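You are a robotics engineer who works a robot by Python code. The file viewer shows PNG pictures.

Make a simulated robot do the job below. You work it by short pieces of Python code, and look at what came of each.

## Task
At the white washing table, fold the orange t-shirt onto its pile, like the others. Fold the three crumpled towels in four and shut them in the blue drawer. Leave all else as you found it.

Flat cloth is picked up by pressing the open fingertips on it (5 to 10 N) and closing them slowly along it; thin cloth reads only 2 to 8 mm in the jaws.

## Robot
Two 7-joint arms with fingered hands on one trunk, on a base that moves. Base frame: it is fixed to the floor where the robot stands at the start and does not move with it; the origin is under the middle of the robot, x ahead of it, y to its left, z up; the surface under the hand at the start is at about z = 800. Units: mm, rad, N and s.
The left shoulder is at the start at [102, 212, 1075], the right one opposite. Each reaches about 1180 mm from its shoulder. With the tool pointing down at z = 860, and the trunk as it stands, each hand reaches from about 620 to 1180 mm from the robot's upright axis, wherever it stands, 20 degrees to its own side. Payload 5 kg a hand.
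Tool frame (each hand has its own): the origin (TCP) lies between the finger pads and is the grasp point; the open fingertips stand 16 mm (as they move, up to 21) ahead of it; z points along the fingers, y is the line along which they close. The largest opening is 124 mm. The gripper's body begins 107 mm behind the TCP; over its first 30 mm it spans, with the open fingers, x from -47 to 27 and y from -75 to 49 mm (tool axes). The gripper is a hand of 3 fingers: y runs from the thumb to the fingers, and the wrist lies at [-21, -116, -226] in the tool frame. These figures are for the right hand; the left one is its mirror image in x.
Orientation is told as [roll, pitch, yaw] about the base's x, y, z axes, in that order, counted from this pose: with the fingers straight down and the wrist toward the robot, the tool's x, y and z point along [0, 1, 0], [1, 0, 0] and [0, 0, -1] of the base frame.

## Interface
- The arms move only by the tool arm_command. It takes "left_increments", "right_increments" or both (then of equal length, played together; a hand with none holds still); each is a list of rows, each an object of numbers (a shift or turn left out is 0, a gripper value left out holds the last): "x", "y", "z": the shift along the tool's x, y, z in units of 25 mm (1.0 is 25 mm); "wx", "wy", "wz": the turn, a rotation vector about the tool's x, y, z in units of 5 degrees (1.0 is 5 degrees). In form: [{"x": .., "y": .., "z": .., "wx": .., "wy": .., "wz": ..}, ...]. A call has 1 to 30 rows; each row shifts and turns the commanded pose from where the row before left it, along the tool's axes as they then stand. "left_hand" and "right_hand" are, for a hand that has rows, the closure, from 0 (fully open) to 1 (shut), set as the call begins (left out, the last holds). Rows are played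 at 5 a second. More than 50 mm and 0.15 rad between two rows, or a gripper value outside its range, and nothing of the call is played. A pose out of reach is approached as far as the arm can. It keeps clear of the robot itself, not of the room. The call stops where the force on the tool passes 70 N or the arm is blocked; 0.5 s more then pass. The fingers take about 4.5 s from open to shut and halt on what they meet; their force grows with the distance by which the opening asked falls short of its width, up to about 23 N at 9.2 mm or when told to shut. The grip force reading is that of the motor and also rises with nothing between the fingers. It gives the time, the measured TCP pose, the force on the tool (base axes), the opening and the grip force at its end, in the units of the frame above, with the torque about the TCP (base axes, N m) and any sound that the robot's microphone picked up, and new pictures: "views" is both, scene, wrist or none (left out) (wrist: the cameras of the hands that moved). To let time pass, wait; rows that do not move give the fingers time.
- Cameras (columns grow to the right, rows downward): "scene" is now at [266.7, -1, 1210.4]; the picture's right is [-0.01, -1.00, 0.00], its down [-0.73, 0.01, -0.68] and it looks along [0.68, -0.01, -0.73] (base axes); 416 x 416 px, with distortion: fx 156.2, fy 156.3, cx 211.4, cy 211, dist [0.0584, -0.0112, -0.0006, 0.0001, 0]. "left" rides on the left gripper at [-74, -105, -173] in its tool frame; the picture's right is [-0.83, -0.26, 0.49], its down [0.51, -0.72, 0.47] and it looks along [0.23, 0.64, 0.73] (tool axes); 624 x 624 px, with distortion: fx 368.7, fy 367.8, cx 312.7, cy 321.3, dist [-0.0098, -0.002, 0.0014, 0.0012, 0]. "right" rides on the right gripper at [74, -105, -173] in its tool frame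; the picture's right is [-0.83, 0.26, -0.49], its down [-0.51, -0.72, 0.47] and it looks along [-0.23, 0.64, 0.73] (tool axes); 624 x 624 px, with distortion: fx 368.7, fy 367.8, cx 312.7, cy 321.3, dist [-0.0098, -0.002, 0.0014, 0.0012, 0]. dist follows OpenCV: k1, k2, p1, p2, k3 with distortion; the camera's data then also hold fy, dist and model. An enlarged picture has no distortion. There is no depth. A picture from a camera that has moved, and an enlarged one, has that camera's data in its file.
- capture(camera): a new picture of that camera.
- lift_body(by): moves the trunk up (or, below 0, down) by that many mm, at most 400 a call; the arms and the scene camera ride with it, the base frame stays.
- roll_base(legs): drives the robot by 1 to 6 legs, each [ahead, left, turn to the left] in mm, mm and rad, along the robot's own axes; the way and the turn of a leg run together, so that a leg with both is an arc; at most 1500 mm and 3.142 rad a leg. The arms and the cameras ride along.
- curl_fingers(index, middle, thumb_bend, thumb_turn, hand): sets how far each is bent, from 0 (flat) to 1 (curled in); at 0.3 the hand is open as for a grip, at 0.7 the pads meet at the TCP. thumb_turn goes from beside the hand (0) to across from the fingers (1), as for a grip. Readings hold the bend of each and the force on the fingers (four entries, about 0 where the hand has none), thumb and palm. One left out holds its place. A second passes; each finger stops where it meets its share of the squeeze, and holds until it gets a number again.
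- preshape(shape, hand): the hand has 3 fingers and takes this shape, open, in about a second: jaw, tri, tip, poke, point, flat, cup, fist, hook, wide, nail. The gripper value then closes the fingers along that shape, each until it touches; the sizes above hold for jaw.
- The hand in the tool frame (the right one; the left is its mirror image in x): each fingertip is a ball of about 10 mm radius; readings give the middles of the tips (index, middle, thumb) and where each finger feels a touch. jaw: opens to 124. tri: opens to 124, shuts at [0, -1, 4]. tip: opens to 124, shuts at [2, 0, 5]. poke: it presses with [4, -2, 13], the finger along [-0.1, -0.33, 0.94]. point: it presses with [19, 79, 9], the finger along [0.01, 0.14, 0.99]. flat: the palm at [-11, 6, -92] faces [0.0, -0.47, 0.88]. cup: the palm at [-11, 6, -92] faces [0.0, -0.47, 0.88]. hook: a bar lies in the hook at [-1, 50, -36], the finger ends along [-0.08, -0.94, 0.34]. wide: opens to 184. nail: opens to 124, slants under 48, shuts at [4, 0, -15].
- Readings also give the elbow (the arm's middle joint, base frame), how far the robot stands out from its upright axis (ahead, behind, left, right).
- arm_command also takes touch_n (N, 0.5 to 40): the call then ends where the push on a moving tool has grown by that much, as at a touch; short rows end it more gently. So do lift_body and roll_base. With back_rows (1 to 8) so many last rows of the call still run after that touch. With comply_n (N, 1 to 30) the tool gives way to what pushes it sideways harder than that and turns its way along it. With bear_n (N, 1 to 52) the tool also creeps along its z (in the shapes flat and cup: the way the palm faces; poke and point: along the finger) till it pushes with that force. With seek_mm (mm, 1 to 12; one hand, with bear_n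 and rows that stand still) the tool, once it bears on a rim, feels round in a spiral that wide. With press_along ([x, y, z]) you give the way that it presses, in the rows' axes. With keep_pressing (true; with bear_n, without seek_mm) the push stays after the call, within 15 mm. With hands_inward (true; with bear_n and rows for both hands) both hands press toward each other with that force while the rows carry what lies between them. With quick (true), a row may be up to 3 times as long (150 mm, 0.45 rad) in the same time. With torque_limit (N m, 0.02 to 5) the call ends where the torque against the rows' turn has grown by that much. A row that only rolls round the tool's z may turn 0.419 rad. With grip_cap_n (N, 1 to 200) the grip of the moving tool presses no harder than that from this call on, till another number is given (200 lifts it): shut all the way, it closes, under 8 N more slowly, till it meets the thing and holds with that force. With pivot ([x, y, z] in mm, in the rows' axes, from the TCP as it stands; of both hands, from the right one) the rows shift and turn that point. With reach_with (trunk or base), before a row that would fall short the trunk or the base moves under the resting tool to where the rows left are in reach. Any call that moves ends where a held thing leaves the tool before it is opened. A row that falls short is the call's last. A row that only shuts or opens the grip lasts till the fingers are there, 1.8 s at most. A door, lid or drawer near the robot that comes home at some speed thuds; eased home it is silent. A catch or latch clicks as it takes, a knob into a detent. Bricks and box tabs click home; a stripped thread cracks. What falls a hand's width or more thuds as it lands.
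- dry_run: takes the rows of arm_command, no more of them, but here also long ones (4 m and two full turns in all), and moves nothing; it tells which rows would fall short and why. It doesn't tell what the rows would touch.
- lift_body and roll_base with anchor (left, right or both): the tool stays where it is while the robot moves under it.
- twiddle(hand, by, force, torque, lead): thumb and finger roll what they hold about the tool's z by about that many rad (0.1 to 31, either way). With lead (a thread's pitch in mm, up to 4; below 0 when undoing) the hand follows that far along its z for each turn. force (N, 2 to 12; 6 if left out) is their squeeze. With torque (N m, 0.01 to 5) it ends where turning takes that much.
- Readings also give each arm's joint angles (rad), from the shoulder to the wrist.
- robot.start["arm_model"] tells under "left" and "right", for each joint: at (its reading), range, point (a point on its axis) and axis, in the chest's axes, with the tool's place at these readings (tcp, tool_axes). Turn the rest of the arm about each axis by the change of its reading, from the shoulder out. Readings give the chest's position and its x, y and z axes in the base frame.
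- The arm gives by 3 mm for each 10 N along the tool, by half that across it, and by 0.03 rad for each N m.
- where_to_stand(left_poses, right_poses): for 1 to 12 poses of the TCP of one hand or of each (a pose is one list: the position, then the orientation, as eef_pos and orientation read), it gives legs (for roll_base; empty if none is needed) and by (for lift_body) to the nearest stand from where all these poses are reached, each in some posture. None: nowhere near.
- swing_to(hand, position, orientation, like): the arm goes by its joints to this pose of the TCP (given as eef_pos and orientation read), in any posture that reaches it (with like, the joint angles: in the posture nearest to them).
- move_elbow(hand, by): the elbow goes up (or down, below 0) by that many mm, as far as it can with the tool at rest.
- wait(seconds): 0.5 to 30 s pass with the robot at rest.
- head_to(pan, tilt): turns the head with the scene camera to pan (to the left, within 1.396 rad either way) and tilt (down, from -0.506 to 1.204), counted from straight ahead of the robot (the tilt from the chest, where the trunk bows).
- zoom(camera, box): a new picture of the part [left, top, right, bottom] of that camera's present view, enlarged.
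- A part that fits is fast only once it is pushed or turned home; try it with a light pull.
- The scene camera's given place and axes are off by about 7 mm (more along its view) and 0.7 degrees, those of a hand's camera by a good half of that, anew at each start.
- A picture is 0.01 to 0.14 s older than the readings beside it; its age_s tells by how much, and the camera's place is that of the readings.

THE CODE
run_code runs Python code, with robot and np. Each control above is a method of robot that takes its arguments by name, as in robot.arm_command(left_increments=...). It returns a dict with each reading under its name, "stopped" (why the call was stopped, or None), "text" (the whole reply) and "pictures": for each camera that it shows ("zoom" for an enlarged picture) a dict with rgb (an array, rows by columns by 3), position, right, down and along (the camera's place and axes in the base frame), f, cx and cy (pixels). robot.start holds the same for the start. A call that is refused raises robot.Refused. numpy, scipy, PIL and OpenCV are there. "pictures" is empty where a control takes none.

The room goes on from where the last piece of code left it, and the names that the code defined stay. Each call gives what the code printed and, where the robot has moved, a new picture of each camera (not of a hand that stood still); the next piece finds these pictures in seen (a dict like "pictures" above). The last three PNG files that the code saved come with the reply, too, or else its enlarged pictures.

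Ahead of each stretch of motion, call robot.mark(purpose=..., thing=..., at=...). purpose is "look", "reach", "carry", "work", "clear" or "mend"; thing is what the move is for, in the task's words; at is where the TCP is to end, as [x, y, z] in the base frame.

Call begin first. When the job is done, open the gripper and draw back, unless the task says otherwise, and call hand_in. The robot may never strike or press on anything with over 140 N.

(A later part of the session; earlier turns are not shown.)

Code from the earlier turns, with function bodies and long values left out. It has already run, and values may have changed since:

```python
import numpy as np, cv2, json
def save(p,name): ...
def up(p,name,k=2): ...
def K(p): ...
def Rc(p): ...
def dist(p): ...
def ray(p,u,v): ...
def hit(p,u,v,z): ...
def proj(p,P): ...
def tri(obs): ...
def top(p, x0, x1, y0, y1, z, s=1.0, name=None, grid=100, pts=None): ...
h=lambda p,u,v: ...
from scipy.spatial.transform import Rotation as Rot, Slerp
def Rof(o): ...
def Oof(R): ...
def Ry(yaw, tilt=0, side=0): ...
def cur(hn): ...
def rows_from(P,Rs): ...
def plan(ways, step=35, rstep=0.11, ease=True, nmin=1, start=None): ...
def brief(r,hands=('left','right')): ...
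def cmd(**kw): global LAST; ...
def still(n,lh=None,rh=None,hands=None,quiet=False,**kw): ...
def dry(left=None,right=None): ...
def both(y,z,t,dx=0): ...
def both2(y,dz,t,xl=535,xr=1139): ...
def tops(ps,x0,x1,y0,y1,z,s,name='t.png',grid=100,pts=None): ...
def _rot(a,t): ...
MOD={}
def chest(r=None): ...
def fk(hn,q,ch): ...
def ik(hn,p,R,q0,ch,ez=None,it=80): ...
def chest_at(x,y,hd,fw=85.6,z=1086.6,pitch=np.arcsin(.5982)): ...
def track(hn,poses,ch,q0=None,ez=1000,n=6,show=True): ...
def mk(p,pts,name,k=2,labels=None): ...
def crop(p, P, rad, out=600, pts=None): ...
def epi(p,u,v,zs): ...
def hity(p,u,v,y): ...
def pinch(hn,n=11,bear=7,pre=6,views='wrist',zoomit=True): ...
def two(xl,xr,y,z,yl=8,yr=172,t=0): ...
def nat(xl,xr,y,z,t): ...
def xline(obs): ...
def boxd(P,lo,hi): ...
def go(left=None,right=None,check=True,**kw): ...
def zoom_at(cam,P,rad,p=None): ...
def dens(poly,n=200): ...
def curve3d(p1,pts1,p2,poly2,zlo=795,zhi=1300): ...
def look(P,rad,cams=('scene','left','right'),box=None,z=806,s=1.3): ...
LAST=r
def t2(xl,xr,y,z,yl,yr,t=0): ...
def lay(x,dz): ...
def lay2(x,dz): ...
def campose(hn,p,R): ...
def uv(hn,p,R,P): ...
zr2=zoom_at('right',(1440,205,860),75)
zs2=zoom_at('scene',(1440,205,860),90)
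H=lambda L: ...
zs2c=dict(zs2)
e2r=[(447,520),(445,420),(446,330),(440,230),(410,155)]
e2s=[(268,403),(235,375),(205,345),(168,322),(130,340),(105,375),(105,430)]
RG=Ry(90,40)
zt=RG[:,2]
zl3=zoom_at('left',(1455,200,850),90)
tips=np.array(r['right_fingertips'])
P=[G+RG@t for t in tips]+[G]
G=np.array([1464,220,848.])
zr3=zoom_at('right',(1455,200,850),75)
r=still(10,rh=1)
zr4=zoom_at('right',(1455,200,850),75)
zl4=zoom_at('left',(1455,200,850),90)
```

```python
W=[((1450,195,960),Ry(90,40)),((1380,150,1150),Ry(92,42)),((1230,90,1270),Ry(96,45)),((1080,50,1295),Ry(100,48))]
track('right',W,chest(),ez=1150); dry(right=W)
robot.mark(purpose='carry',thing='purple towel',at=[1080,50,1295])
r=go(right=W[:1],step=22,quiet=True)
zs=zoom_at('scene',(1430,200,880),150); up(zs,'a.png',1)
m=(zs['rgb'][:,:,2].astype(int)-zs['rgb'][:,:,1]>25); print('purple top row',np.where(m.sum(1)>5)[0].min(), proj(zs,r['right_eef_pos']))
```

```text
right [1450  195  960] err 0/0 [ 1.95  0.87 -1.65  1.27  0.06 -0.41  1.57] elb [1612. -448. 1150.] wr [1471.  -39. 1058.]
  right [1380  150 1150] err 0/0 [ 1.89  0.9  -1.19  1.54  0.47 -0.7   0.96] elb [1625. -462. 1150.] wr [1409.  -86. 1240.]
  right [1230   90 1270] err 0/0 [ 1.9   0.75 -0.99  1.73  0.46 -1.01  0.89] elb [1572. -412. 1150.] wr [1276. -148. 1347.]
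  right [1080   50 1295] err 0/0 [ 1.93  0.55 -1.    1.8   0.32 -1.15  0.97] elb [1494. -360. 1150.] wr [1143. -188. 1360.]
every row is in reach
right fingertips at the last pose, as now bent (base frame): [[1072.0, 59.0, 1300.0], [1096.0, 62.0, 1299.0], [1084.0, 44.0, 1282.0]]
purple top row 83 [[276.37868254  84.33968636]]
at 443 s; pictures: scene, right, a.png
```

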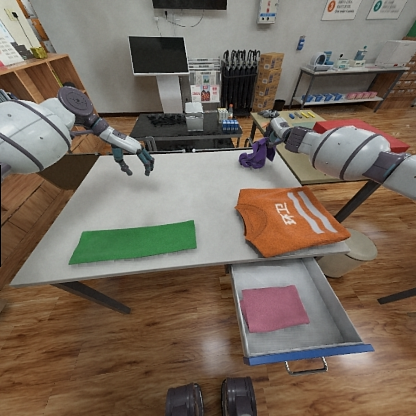

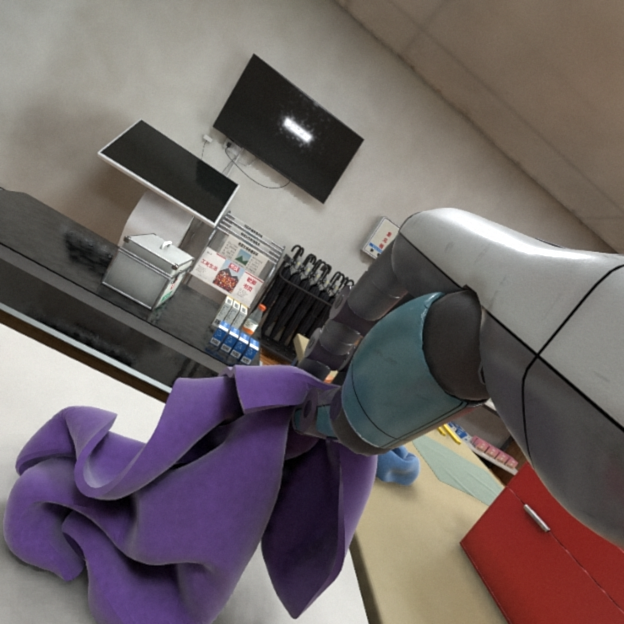

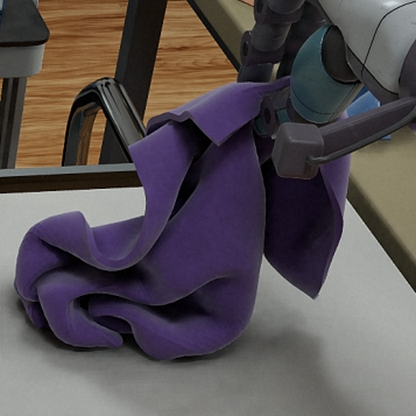

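```python
p,_=cur('right')
a=zoom_at('right',p+np.array([-10,5,-20]),60); up(a,'a.png',2)
b=zoom_at('left',p+np.array([-10,5,-40]),110); up(b,'b.png',2)
c=zoom_at('scene',p+np.array([-10,5,-20]),90); up(c,'c.png',2)
```

```text
at 444 s; pictures: a.png, b.png, c.png
```

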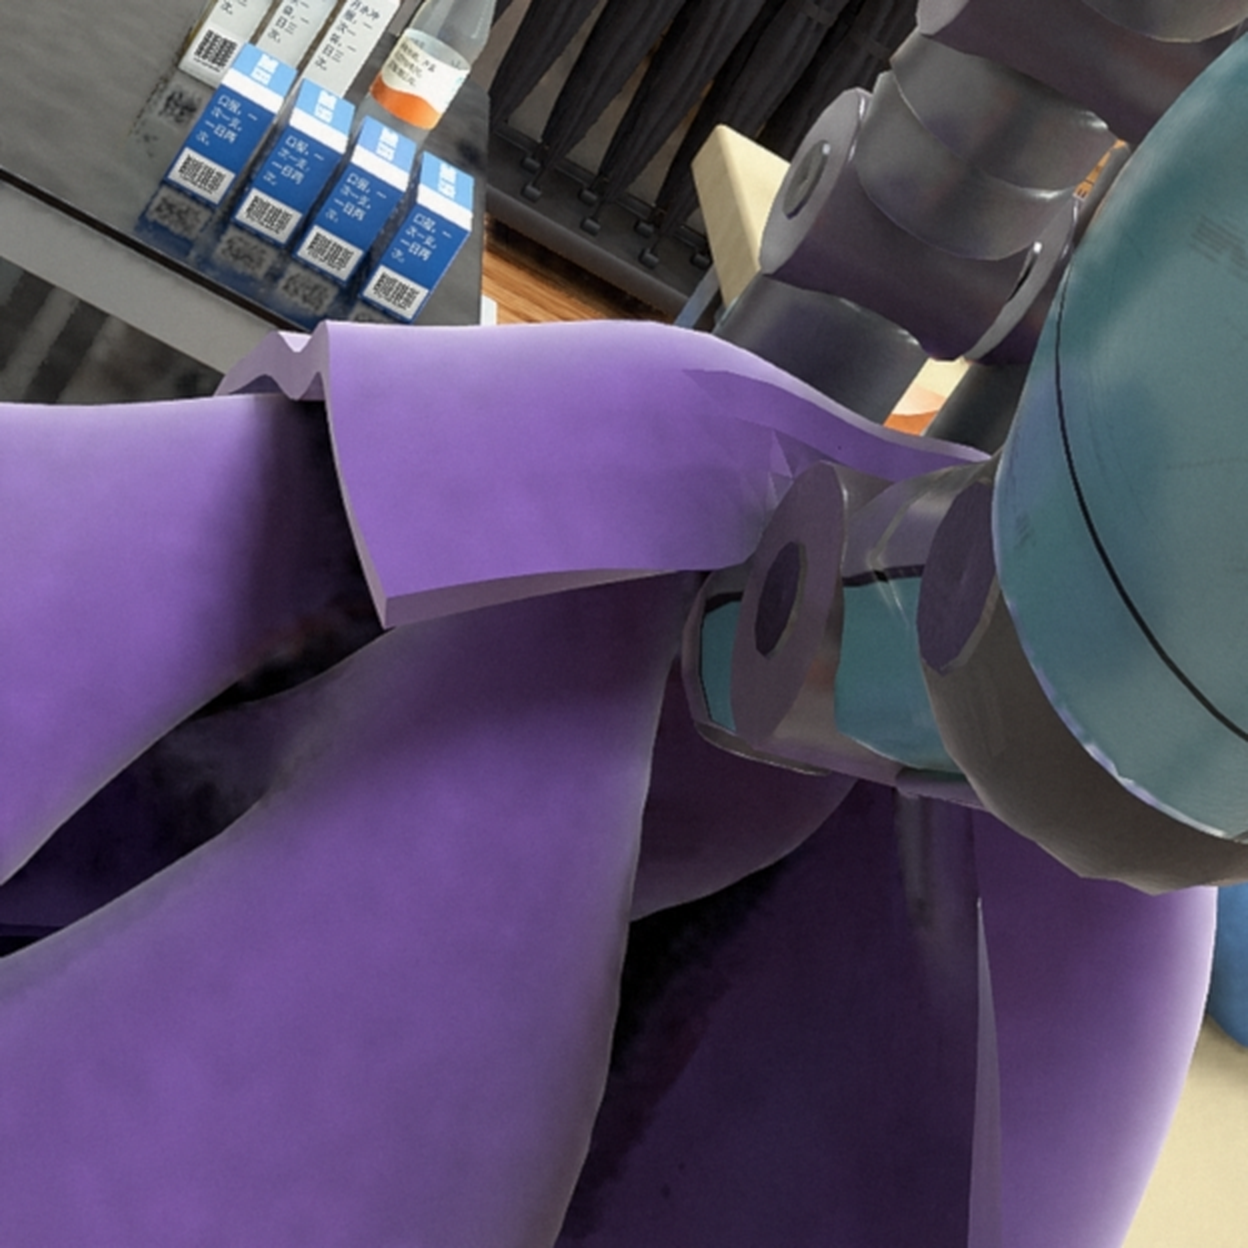

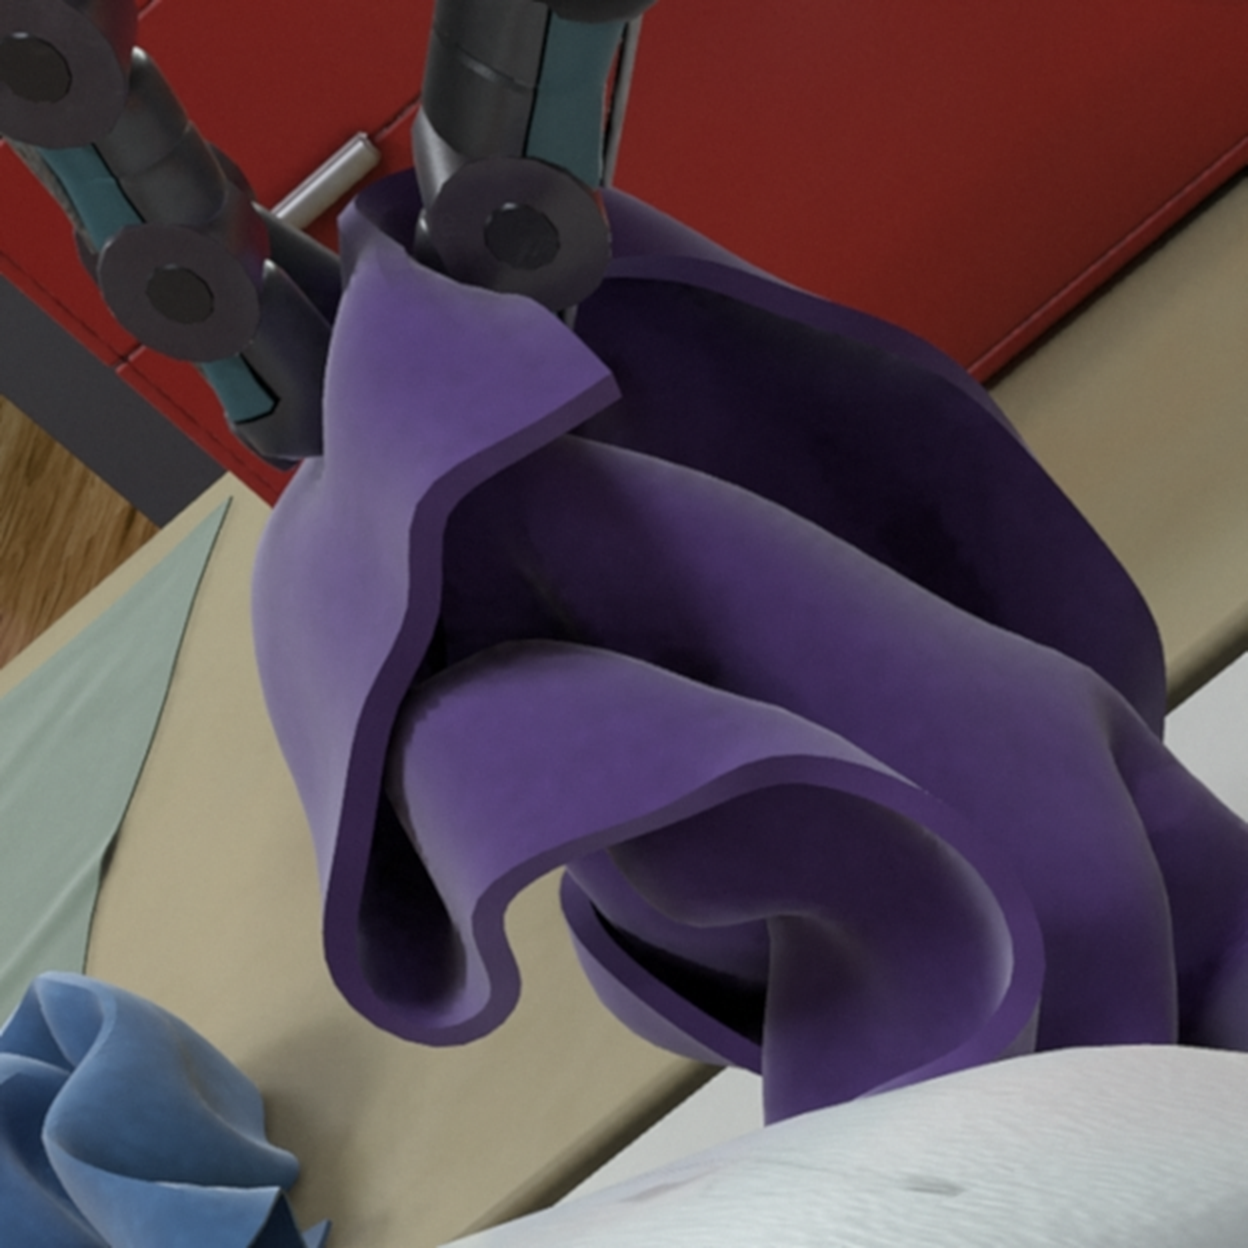

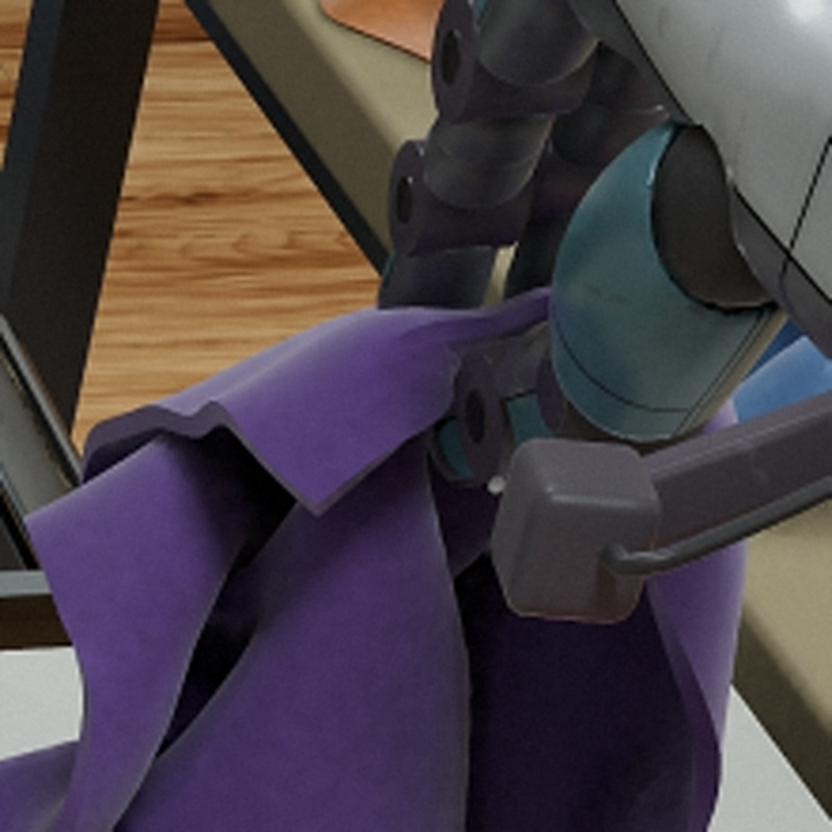

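```python
W=[((1380,150,1130),Ry(92,42)),((1230,90,1230),Ry(96,45)),((1080,50,1250),Ry(100,48))]
robot.mark(purpose='carry',thing='purple towel',at=[1080,50,1250])
r=go(right=W,step=30,views='both')
c=zoom_at('scene',(1080,50,1050),280); up(c,'c.png',2)
b=robot.capture(camera='left')['pictures']['left']; up(b,'b.png',2)
```

```text
t=448.3 stopped=None
 right pos [1080.7, 49.2, 1250.6] ori [-0.002, -0.836, 1.749] F [0.1, 0.1, -1.0] w 0.0 grip 23.2 ff [0.0, 0.1, 0.1, 0.1, 0.1, 0.0]
    q [2.2, 0.66, -1.46, 1.83, 0.32, -1.04, 1.34] elbow [1536.1, -384.0, 1245.9]
 right joints allow a turn about the tool's z of: [2.094, -0.873]
at 449 s; pictures: scene, right, c.png, b.png
```

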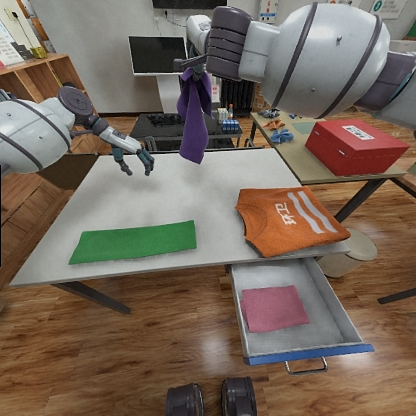

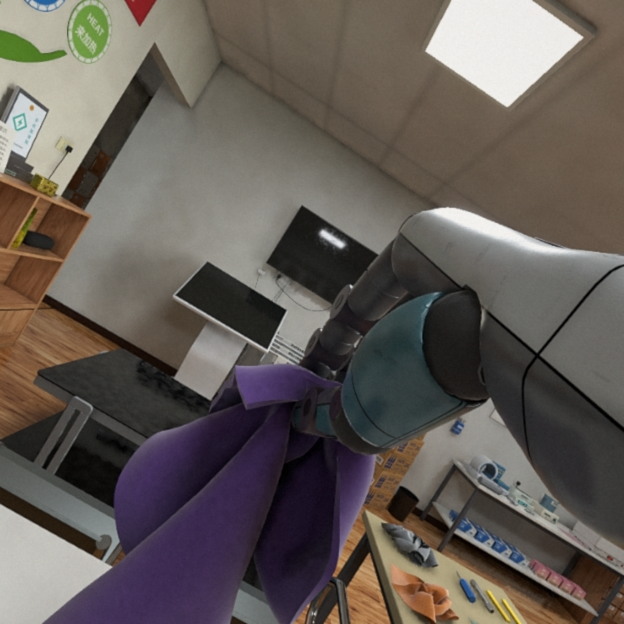

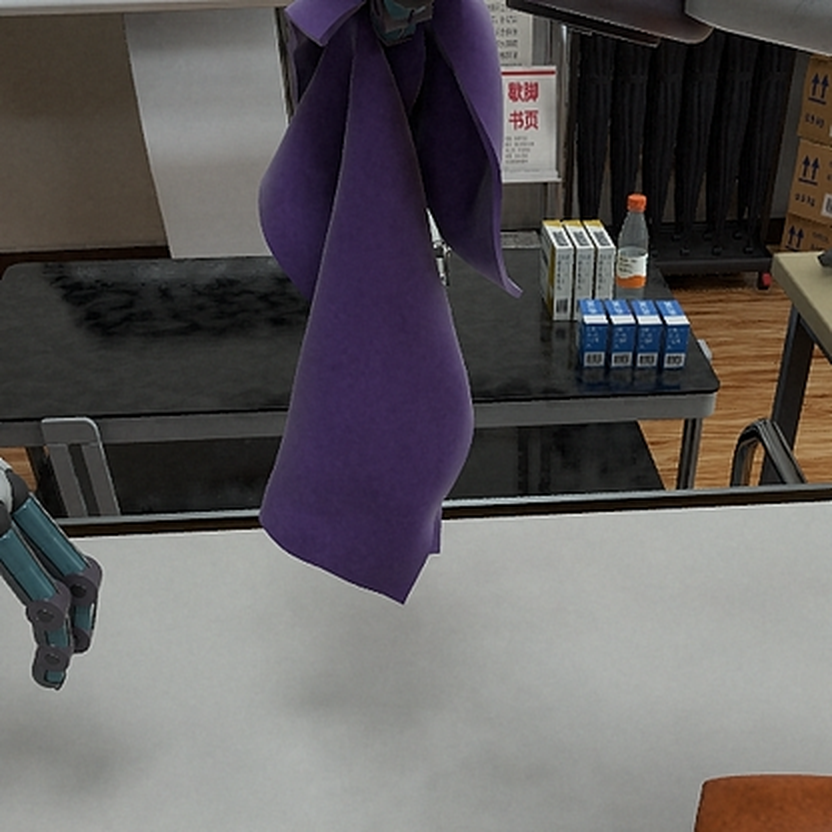

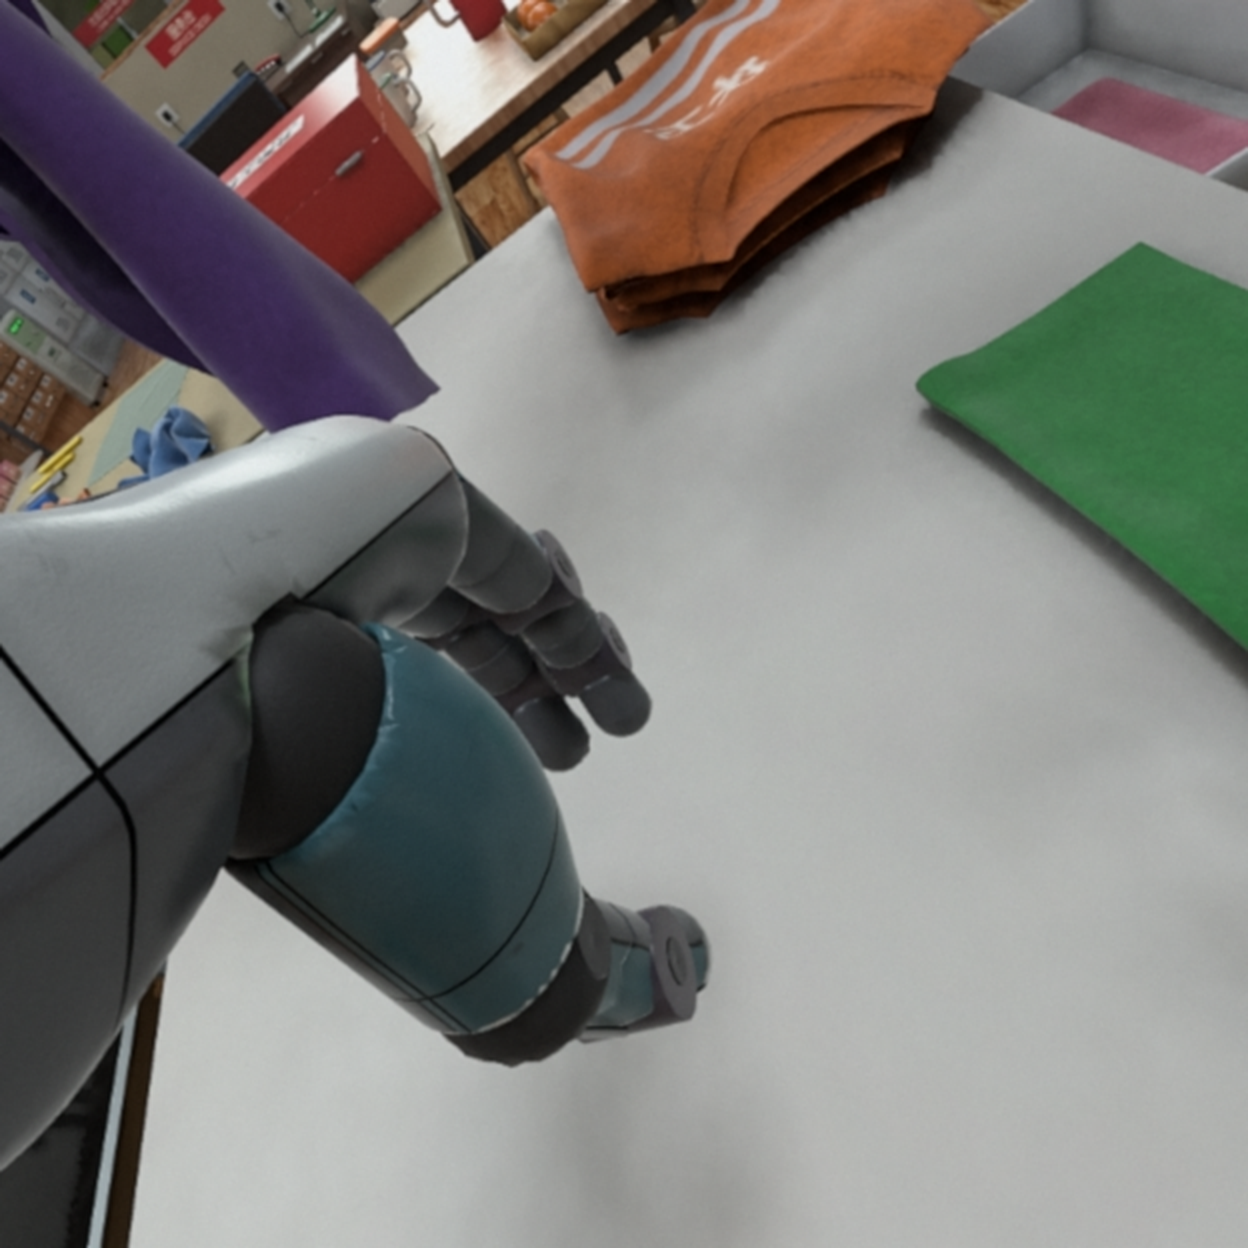

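```python
s1=zoom_at('scene',(1080,50,940),130); up(s1,'a.png',2)
l1=robot.zoom(camera='left',box=[0,0,260,260])['pictures']['zoom']; up(l1,'b.png',2)
s2=zoom_at('scene',(1095,50,1140),130); up(s2,'c.png',2)
r1=robot.capture(camera='right')['pictures']['right']
print(tri([h(c,403,602),h(b,439,388)]), s1['position'])
```

```text
(array([1064.8084281 ,   -6.25392651,  956.34609125]), array([2.8, 2.8])) [1066.6 -630.1 1342.2]
at 455 s; pictures: a.png, b.png, c.png
```

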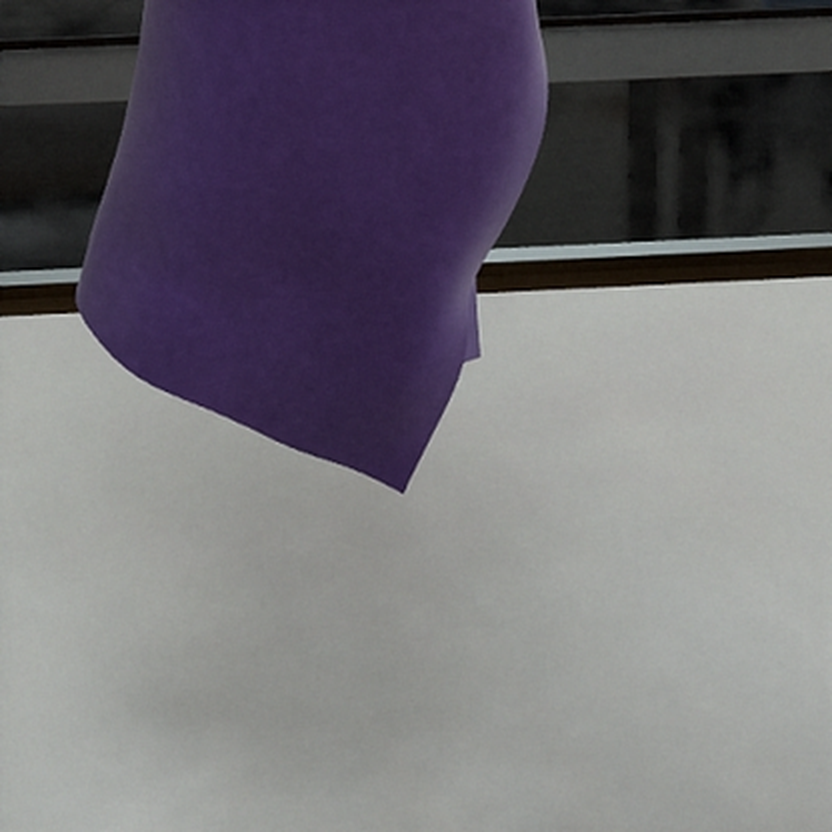

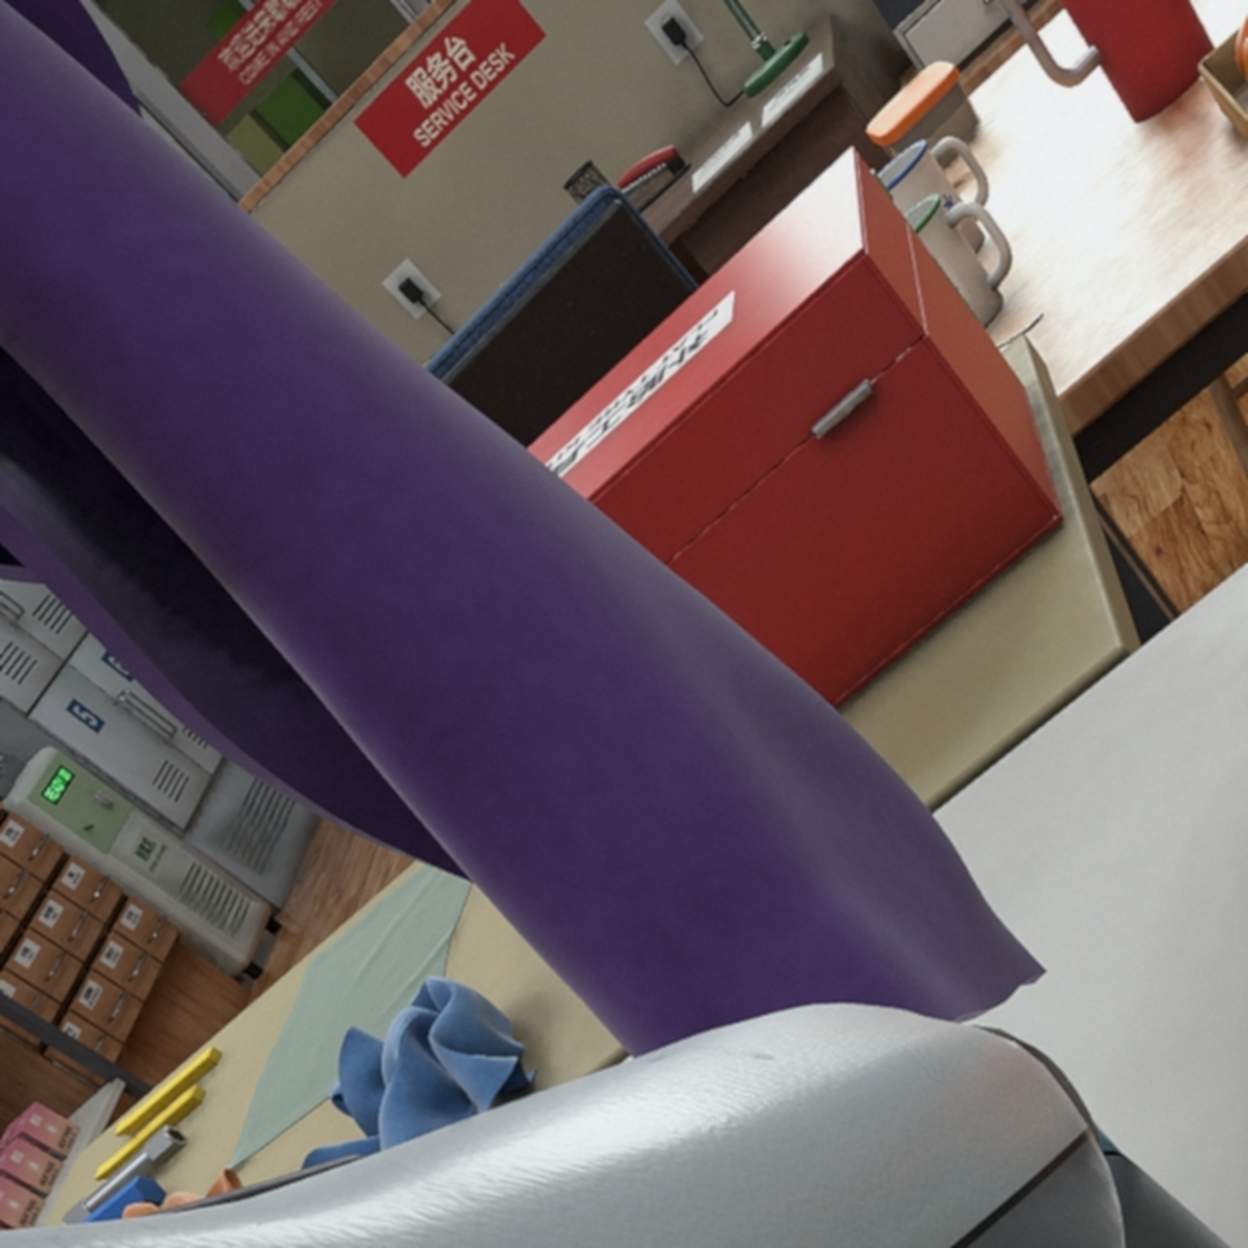

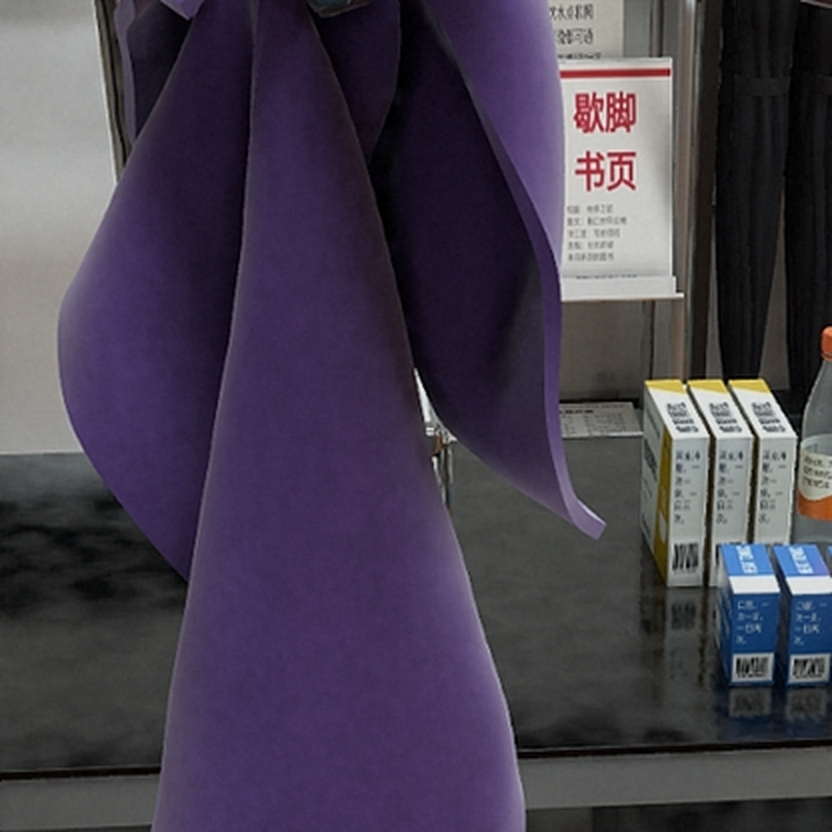

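```python
def Rzy(z,y):
    z=np.array(z,float); z/=np.linalg.norm(z); y=np.array(y,float); y-=z*(y@z); y/=np.linalg.norm(y); return np.column_stack([np.cross(y,z),y,z])
def Rside(az,el):
    a,e=np.radians([az,el]); return Rzy([np.cos(a)*np.cos(e),np.sin(a)*np.cos(e),np.sin(e)],[-np.sin(a),np.cos(a),0])
Cc=np.array([1065,-6,956+95.])
for az in (0,-15):
    RC=Rside(az,25); T=Cc+np.array([-8,0,22])
    mid=Slerp([0,1],Rot.from_matrix([cur('left')[1],RC]))(0.5).as_matrix()
    track('left',[((890,-20,1000),mid),(T-75*RC[:,2],RC),(T,RC),((900,0,1100),Rside(0,-30)),((800,0,1050),Ry(0))],chest(),ez=1080)
track('right',[((1080,50,1345),Ry(100,48))],chest(),ez=1250);
s1=zoom_at('scene',(1080,50,940),130); l1=robot.zoom(camera='left',box=[120,100,280,260])['pictures']['zoom']; up(l1,'b.png',2); up(s1,'a.png',2)
```

```text
left [ 890  -20 1000] err 0/0 [ 1.75  0.71 -1.25  1.01  2.76 -1.26 -0.72] elb [ 561. -417. 1080.] wr [ 642.   17. 1043.]
  left [ 989.   -6. 1041.] err 1/1 [ 1.14  0.57 -0.63  1.52  2.83 -0.41 -0.11] elb [ 607. -521.  878.] wr [ 793. -122.  927.]
  left [1057.   -6. 1073.] err 1/1 [ 1.2   0.51 -0.71  1.56  2.83 -0.28 -0.11] elb [ 632. -493.  884.] wr [ 861. -122.  959.]
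  left [ 900    0 1100] err 0/1 [ 1.63  0.91 -0.92  1.63  1.67 -0.74  0.85] elb [ 486. -490. 1080.] wr [ 694. -116. 1194.]
  left [ 800    0 1050] err 0/0 [ 1.74  0.51 -0.55  1.09  1.48 -1.86 -1.1 ] elb [ 629. -372. 1080.] wr [ 684.   21. 1276.]
  left [ 890  -20 1000] err 0/0 [ 1.76  0.6  -1.17  0.85  2.62 -1.47 -0.66] elb [ 602. -388. 1080.] wr [ 652.   51. 1054.]
  left [ 991.   12. 1041.] err 1/1 [ 1.3   0.54 -0.74  1.26  2.83 -0.76  0.01] elb [ 623. -466.  918.] wr [772. -49. 927.]
  left [1057.   -6. 1073.] err 1/1 [ 1.32  0.52 -0.79  1.38  2.83 -0.61  0.02] elb [ 633. -458.  920.] wr [838. -67. 959.]
  left [ 900    0 1100] err 0/1 [ 1.63  0.91 -0.92  1.63  1.67 -0.74  0.85] elb [ 486. -490. 1080.] wr [ 694. -116. 1194.]
  left [ 800    0 1050] err 0/0 [ 1.74  0.51 -0.55  1.09  1.48 -1.86 -1.1 ] elb [ 629. -372. 1080.] wr [ 684.   21. 1276.]
  right [1080   50 1345] err 0/0 [ 2.19  0.6  -1.24  1.76  0.45 -1.1   1.12] elb [1514. -371. 1250.] wr [1144. -188. 1410.]
at 455 s; pictures: b.png, a.png
```

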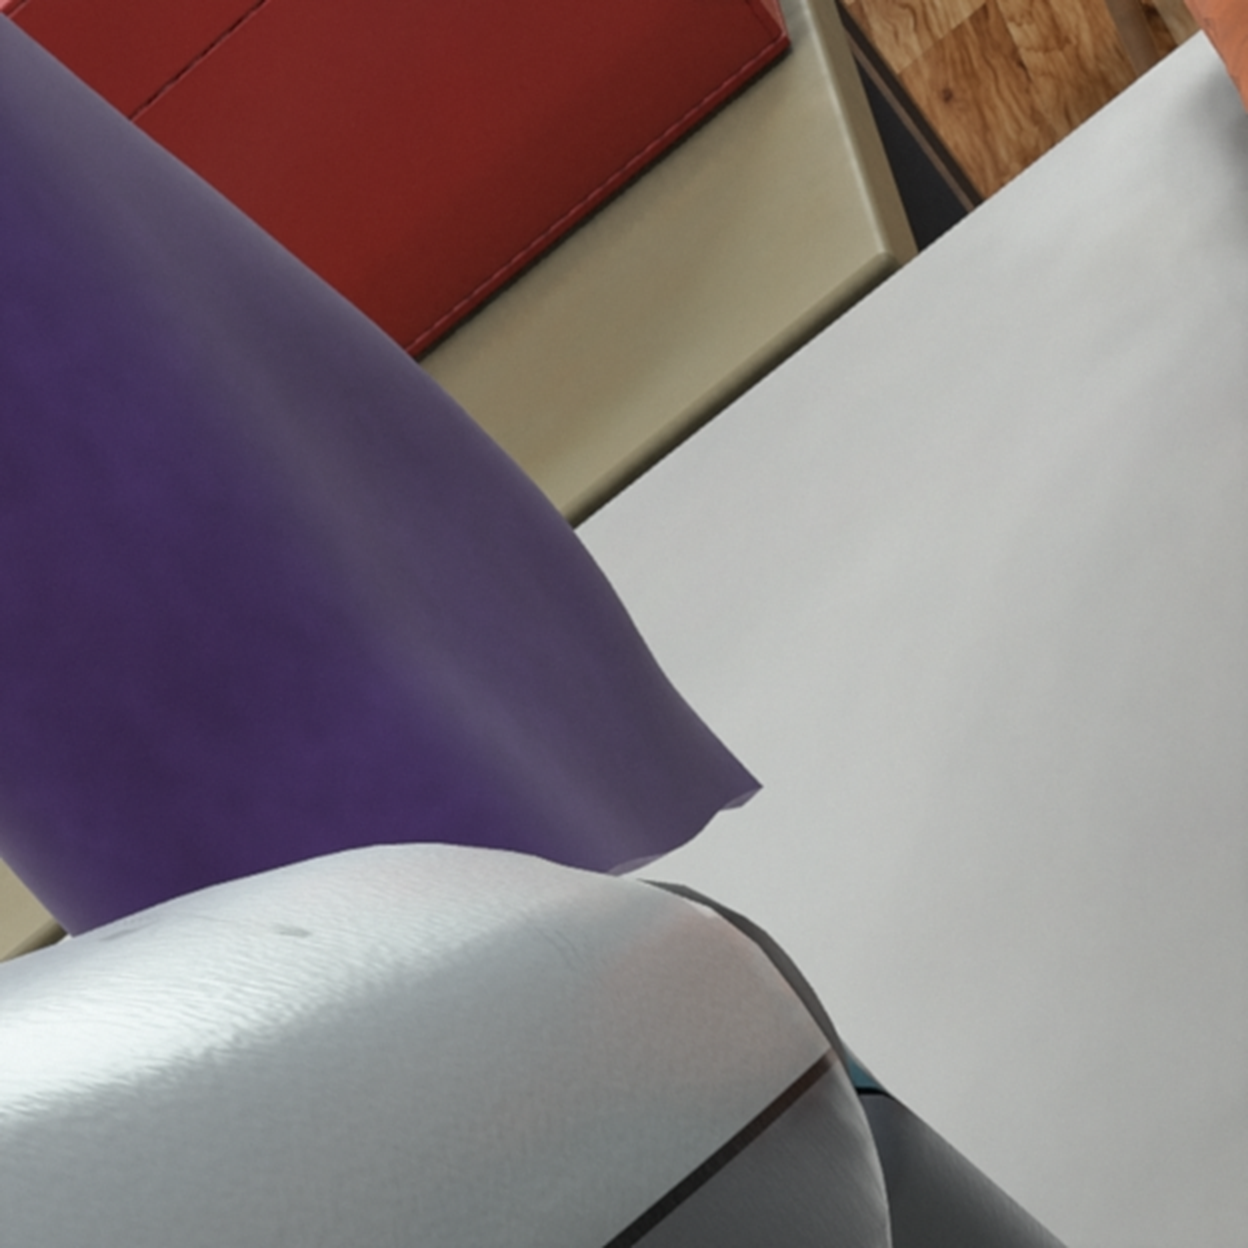

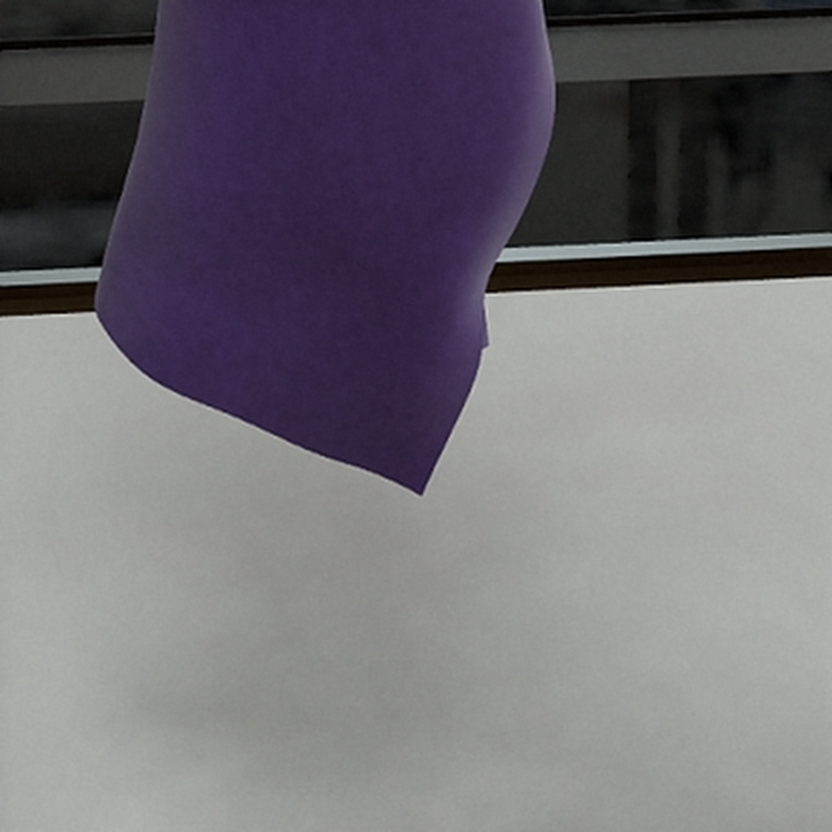

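```python
rng=np.random.default_rng(0); ch=chest(); q_now=np.array(LAST['left_joint angles']); print(q_now, MOD['left']['rng'].round(2).tolist())
for az,el in ((0,25),(20,25),(0,10),(20,10),(35,15)):
    RC=Rside(az,el); T=np.array([1060,-6,1073.]); sols=[]
    for k in range(14):
        q0=q_now.copy(); q0[4:]=rng.uniform([-2.8,-1.5,-2.8],[2.8,1.5,2.8])
        q,e,pts=ik('left',T,RC,q0,ch,1080)
        if e<1.5 and not any(np.abs(q-s).max()<.3 for s in sols): sols.append(q); print(az,el,q.round(2),pts[3].round(),pts[5].round())
print()
for az,el in ((0,20),(20,20)):
  RC=Rside(az,el); T=np.array([1060,-6,1073.])
  track('left',[((860,-40,1000),Ry(45,10)),((920,-40,1040),Rside(az+25,-35)),(T-75*RC[:,2],RC),(T,RC)],ch,ez=1080,n=12)
```

```text
[ 1.826  0.757 -1.154  1.253  1.897 -1.438 -1.131] [[-1.15, 2.97], [-0.4, 2.57], [-2.57, 2.57], [0.03, 2.51], [-2.86, 2.86], [-2.01, 2.01], [-3.0, 3.0]]
0 25 [ 1.78  0.72 -1.63  1.56 -1.8  -0.6  -1.31] [ 559. -418. 1080.] [ 865. -122.  958.]
0 25 [ 1.78  0.72 -1.63  1.56  1.34  0.6   1.84] [ 559. -418. 1080.] [ 865. -122.  958.]
0 25 [ 1.14  0.44 -0.59  1.57 -0.67  0.32 -2.97] [ 660. -502.  859.] [ 864. -122.  959.]
0 25 [ 1.2   0.51 -0.71  1.56  2.83 -0.28 -0.12] [ 633. -492.  884.] [ 864. -122.  959.]
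20 25 [ 1.78  0.71 -1.67  1.73 -1.12 -0.8  -2.06] [ 561. -417. 1080.] [ 916. -182.  958.]
20 25 [ 1.78  0.71 -1.67  1.73  2.02  0.8   1.08] [ 561. -417. 1080.] [ 916. -182.  958.]
20 25 [ 1.03  0.38 -0.56  1.73 -0.55 -0.1   2.97] [ 687. -535.  822.] [ 916. -182.  959.]
20 25 [ 1.    0.32 -0.47  1.73 -2.83  0.08 -1.09] [ 714. -545.  806.] [ 915. -181.  958.]
0 10 [ 1.75  0.78 -1.47  1.62  1.06  0.28  1.93] [ 537. -437. 1080.] [ 842. -122. 1013.]
0 10 [ 1.44  0.7  -1.01  1.62  2.83 -0.16 -0.05] [ 563. -465.  981.] [ 841. -122. 1013.]
0 10 [ 1.4   0.68 -0.95  1.62 -0.56  0.18 -2.97] [ 570. -469.  967.] [ 842. -122. 1013.]
0 10 [ 1.75  0.78 -1.47  1.62 -2.08 -0.28 -1.21] [ 537. -437. 1080.] [ 842. -122. 1013.]
20 10 [ 1.75  0.78 -1.52  1.82  2.35  0.54  0.61] [ 534. -439. 1080.] [ 894. -190. 1013.]
20 10 [ 1.75  0.78 -1.52  1.82 -0.79 -0.54 -2.53] [ 535. -439. 1080.] [ 894. -189. 1013.]
20 10 [ 1.31  0.66 -0.92  1.82 -0.34 -0.32  2.97] [ 575. -488.  937.] [ 894. -189. 1014.]
35 15 [ 1.78  0.71 -1.62  1.87  2.45  0.96  0.53] [ 563. -415. 1080.] [ 952. -223.  994.]
35 15 [ 1.78  0.71 -1.62  1.87 -0.69 -0.97 -2.61] [ 563. -415. 1080.] [ 953. -223.  994.]
35 15 [ 0.84 -0.37  0.08  1.87 -2.55  0.58 -2.25] [1018. -609.  787.] [ 952. -222.  994.]
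35 15 [ 1.15  0.5  -0.78  1.87 -0.59 -0.59  2.97] [ 640. -509.  866.] [ 952. -223.  995.]

  left [ 860  -40 1000] err 0/0 [ 1.65  0.89 -0.94  1.71  1.4  -1.05 -0.1 ] elb [ 493. -482. 1080.] wr [ 737. -133. 1202.]
  left [ 920  -40 1040] err 0/0 [ 1.6   0.99 -1.07  2.    0.71 -0.83  1.91] elb [ 464. -520. 1080.] wr [ 790. -228. 1152.]
  left [ 990.   -6. 1047.] err 0/0 [ 1.75  0.82 -1.59  1.55  1.09  0.57  2.03] elb [ 520. -453. 1080.] wr [ 785. -122.  950.]
  left [1060.   -6. 1073.] err 0/0 [ 1.77  0.74 -1.57  1.58  1.27  0.5   1.84] elb [ 550. -426. 1080.] wr [ 855. -122.  976.]
  left [ 860  -40 1000] err 0/0 [ 1.65  0.89 -0.94  1.71  1.4  -1.05 -0.1 ] elb [ 493. -482. 1080.] wr [ 737. -133. 1202.]
  left [ 920  -40 1040] err 0/0 [ 1.66  0.91 -1.16  2.09  0.4  -1.22  2.33] elb [ 489. -488. 1080.] wr [ 863. -261. 1152.]
  left [ 994.  -30. 1047.] err 1/1 [ 0.99  0.56 -0.56  1.81 -0.47 -0.09  2.97] elb [ 607. -570.  844.] wr [ 841. -209.  951.]
  left [1060.   -6. 1073.] err 1/1 [ 1.11  0.49 -0.67  1.76 -0.48 -0.18  2.97] elb [ 643. -519.  855.] wr [ 907. -185.  977.]
at 455 s; pictures: none, as the robot has not moved
```

```python
W=[((1058,30,1170),Ry(100,30)),((1046,20,1104),Ry(100,18)),((1076,84,1058),Ry(100,13)),((1116,146,994),Ry(100,10))]
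dry(right=W)
robot.mark(purpose='work',thing='purple towel',at=[1116,146,994])
r=go(right=W,step=18,views='both')
s1=zoom_at('scene',(1080,50,880),220); up(s1,'a.png',2)
l1=zoom_at('left',(1060,30,830),170); up(l1,'b.png',2)
```

```text
every row is in reach
right fingertips at the last pose, as now bent (base frame): [[1105.0, 157.0, 990.0], [1129.0, 160.0, 990.0], [1117.0, 134.0, 988.0]]
t=459.0 stopped=None
 right pos [1114.5, 146.8, 993.5] ori [0.0, -0.178, 1.751] F [-0.1, -0.3, -0.6] w 0.0 grip 22.9 ff [0.0, 0.0, 0.0, 0.0, 0.0, 0.1]
    q [2.08, 0.46, -1.56, 1.25, 1.0, -0.93, 0.8] elbow [1452.0, -336.9, 1196.1]
 right joints allow a turn about the tool's z of: [1.745, -1.396]
at 460 s; pictures: scene, right, a.png, b.png
```

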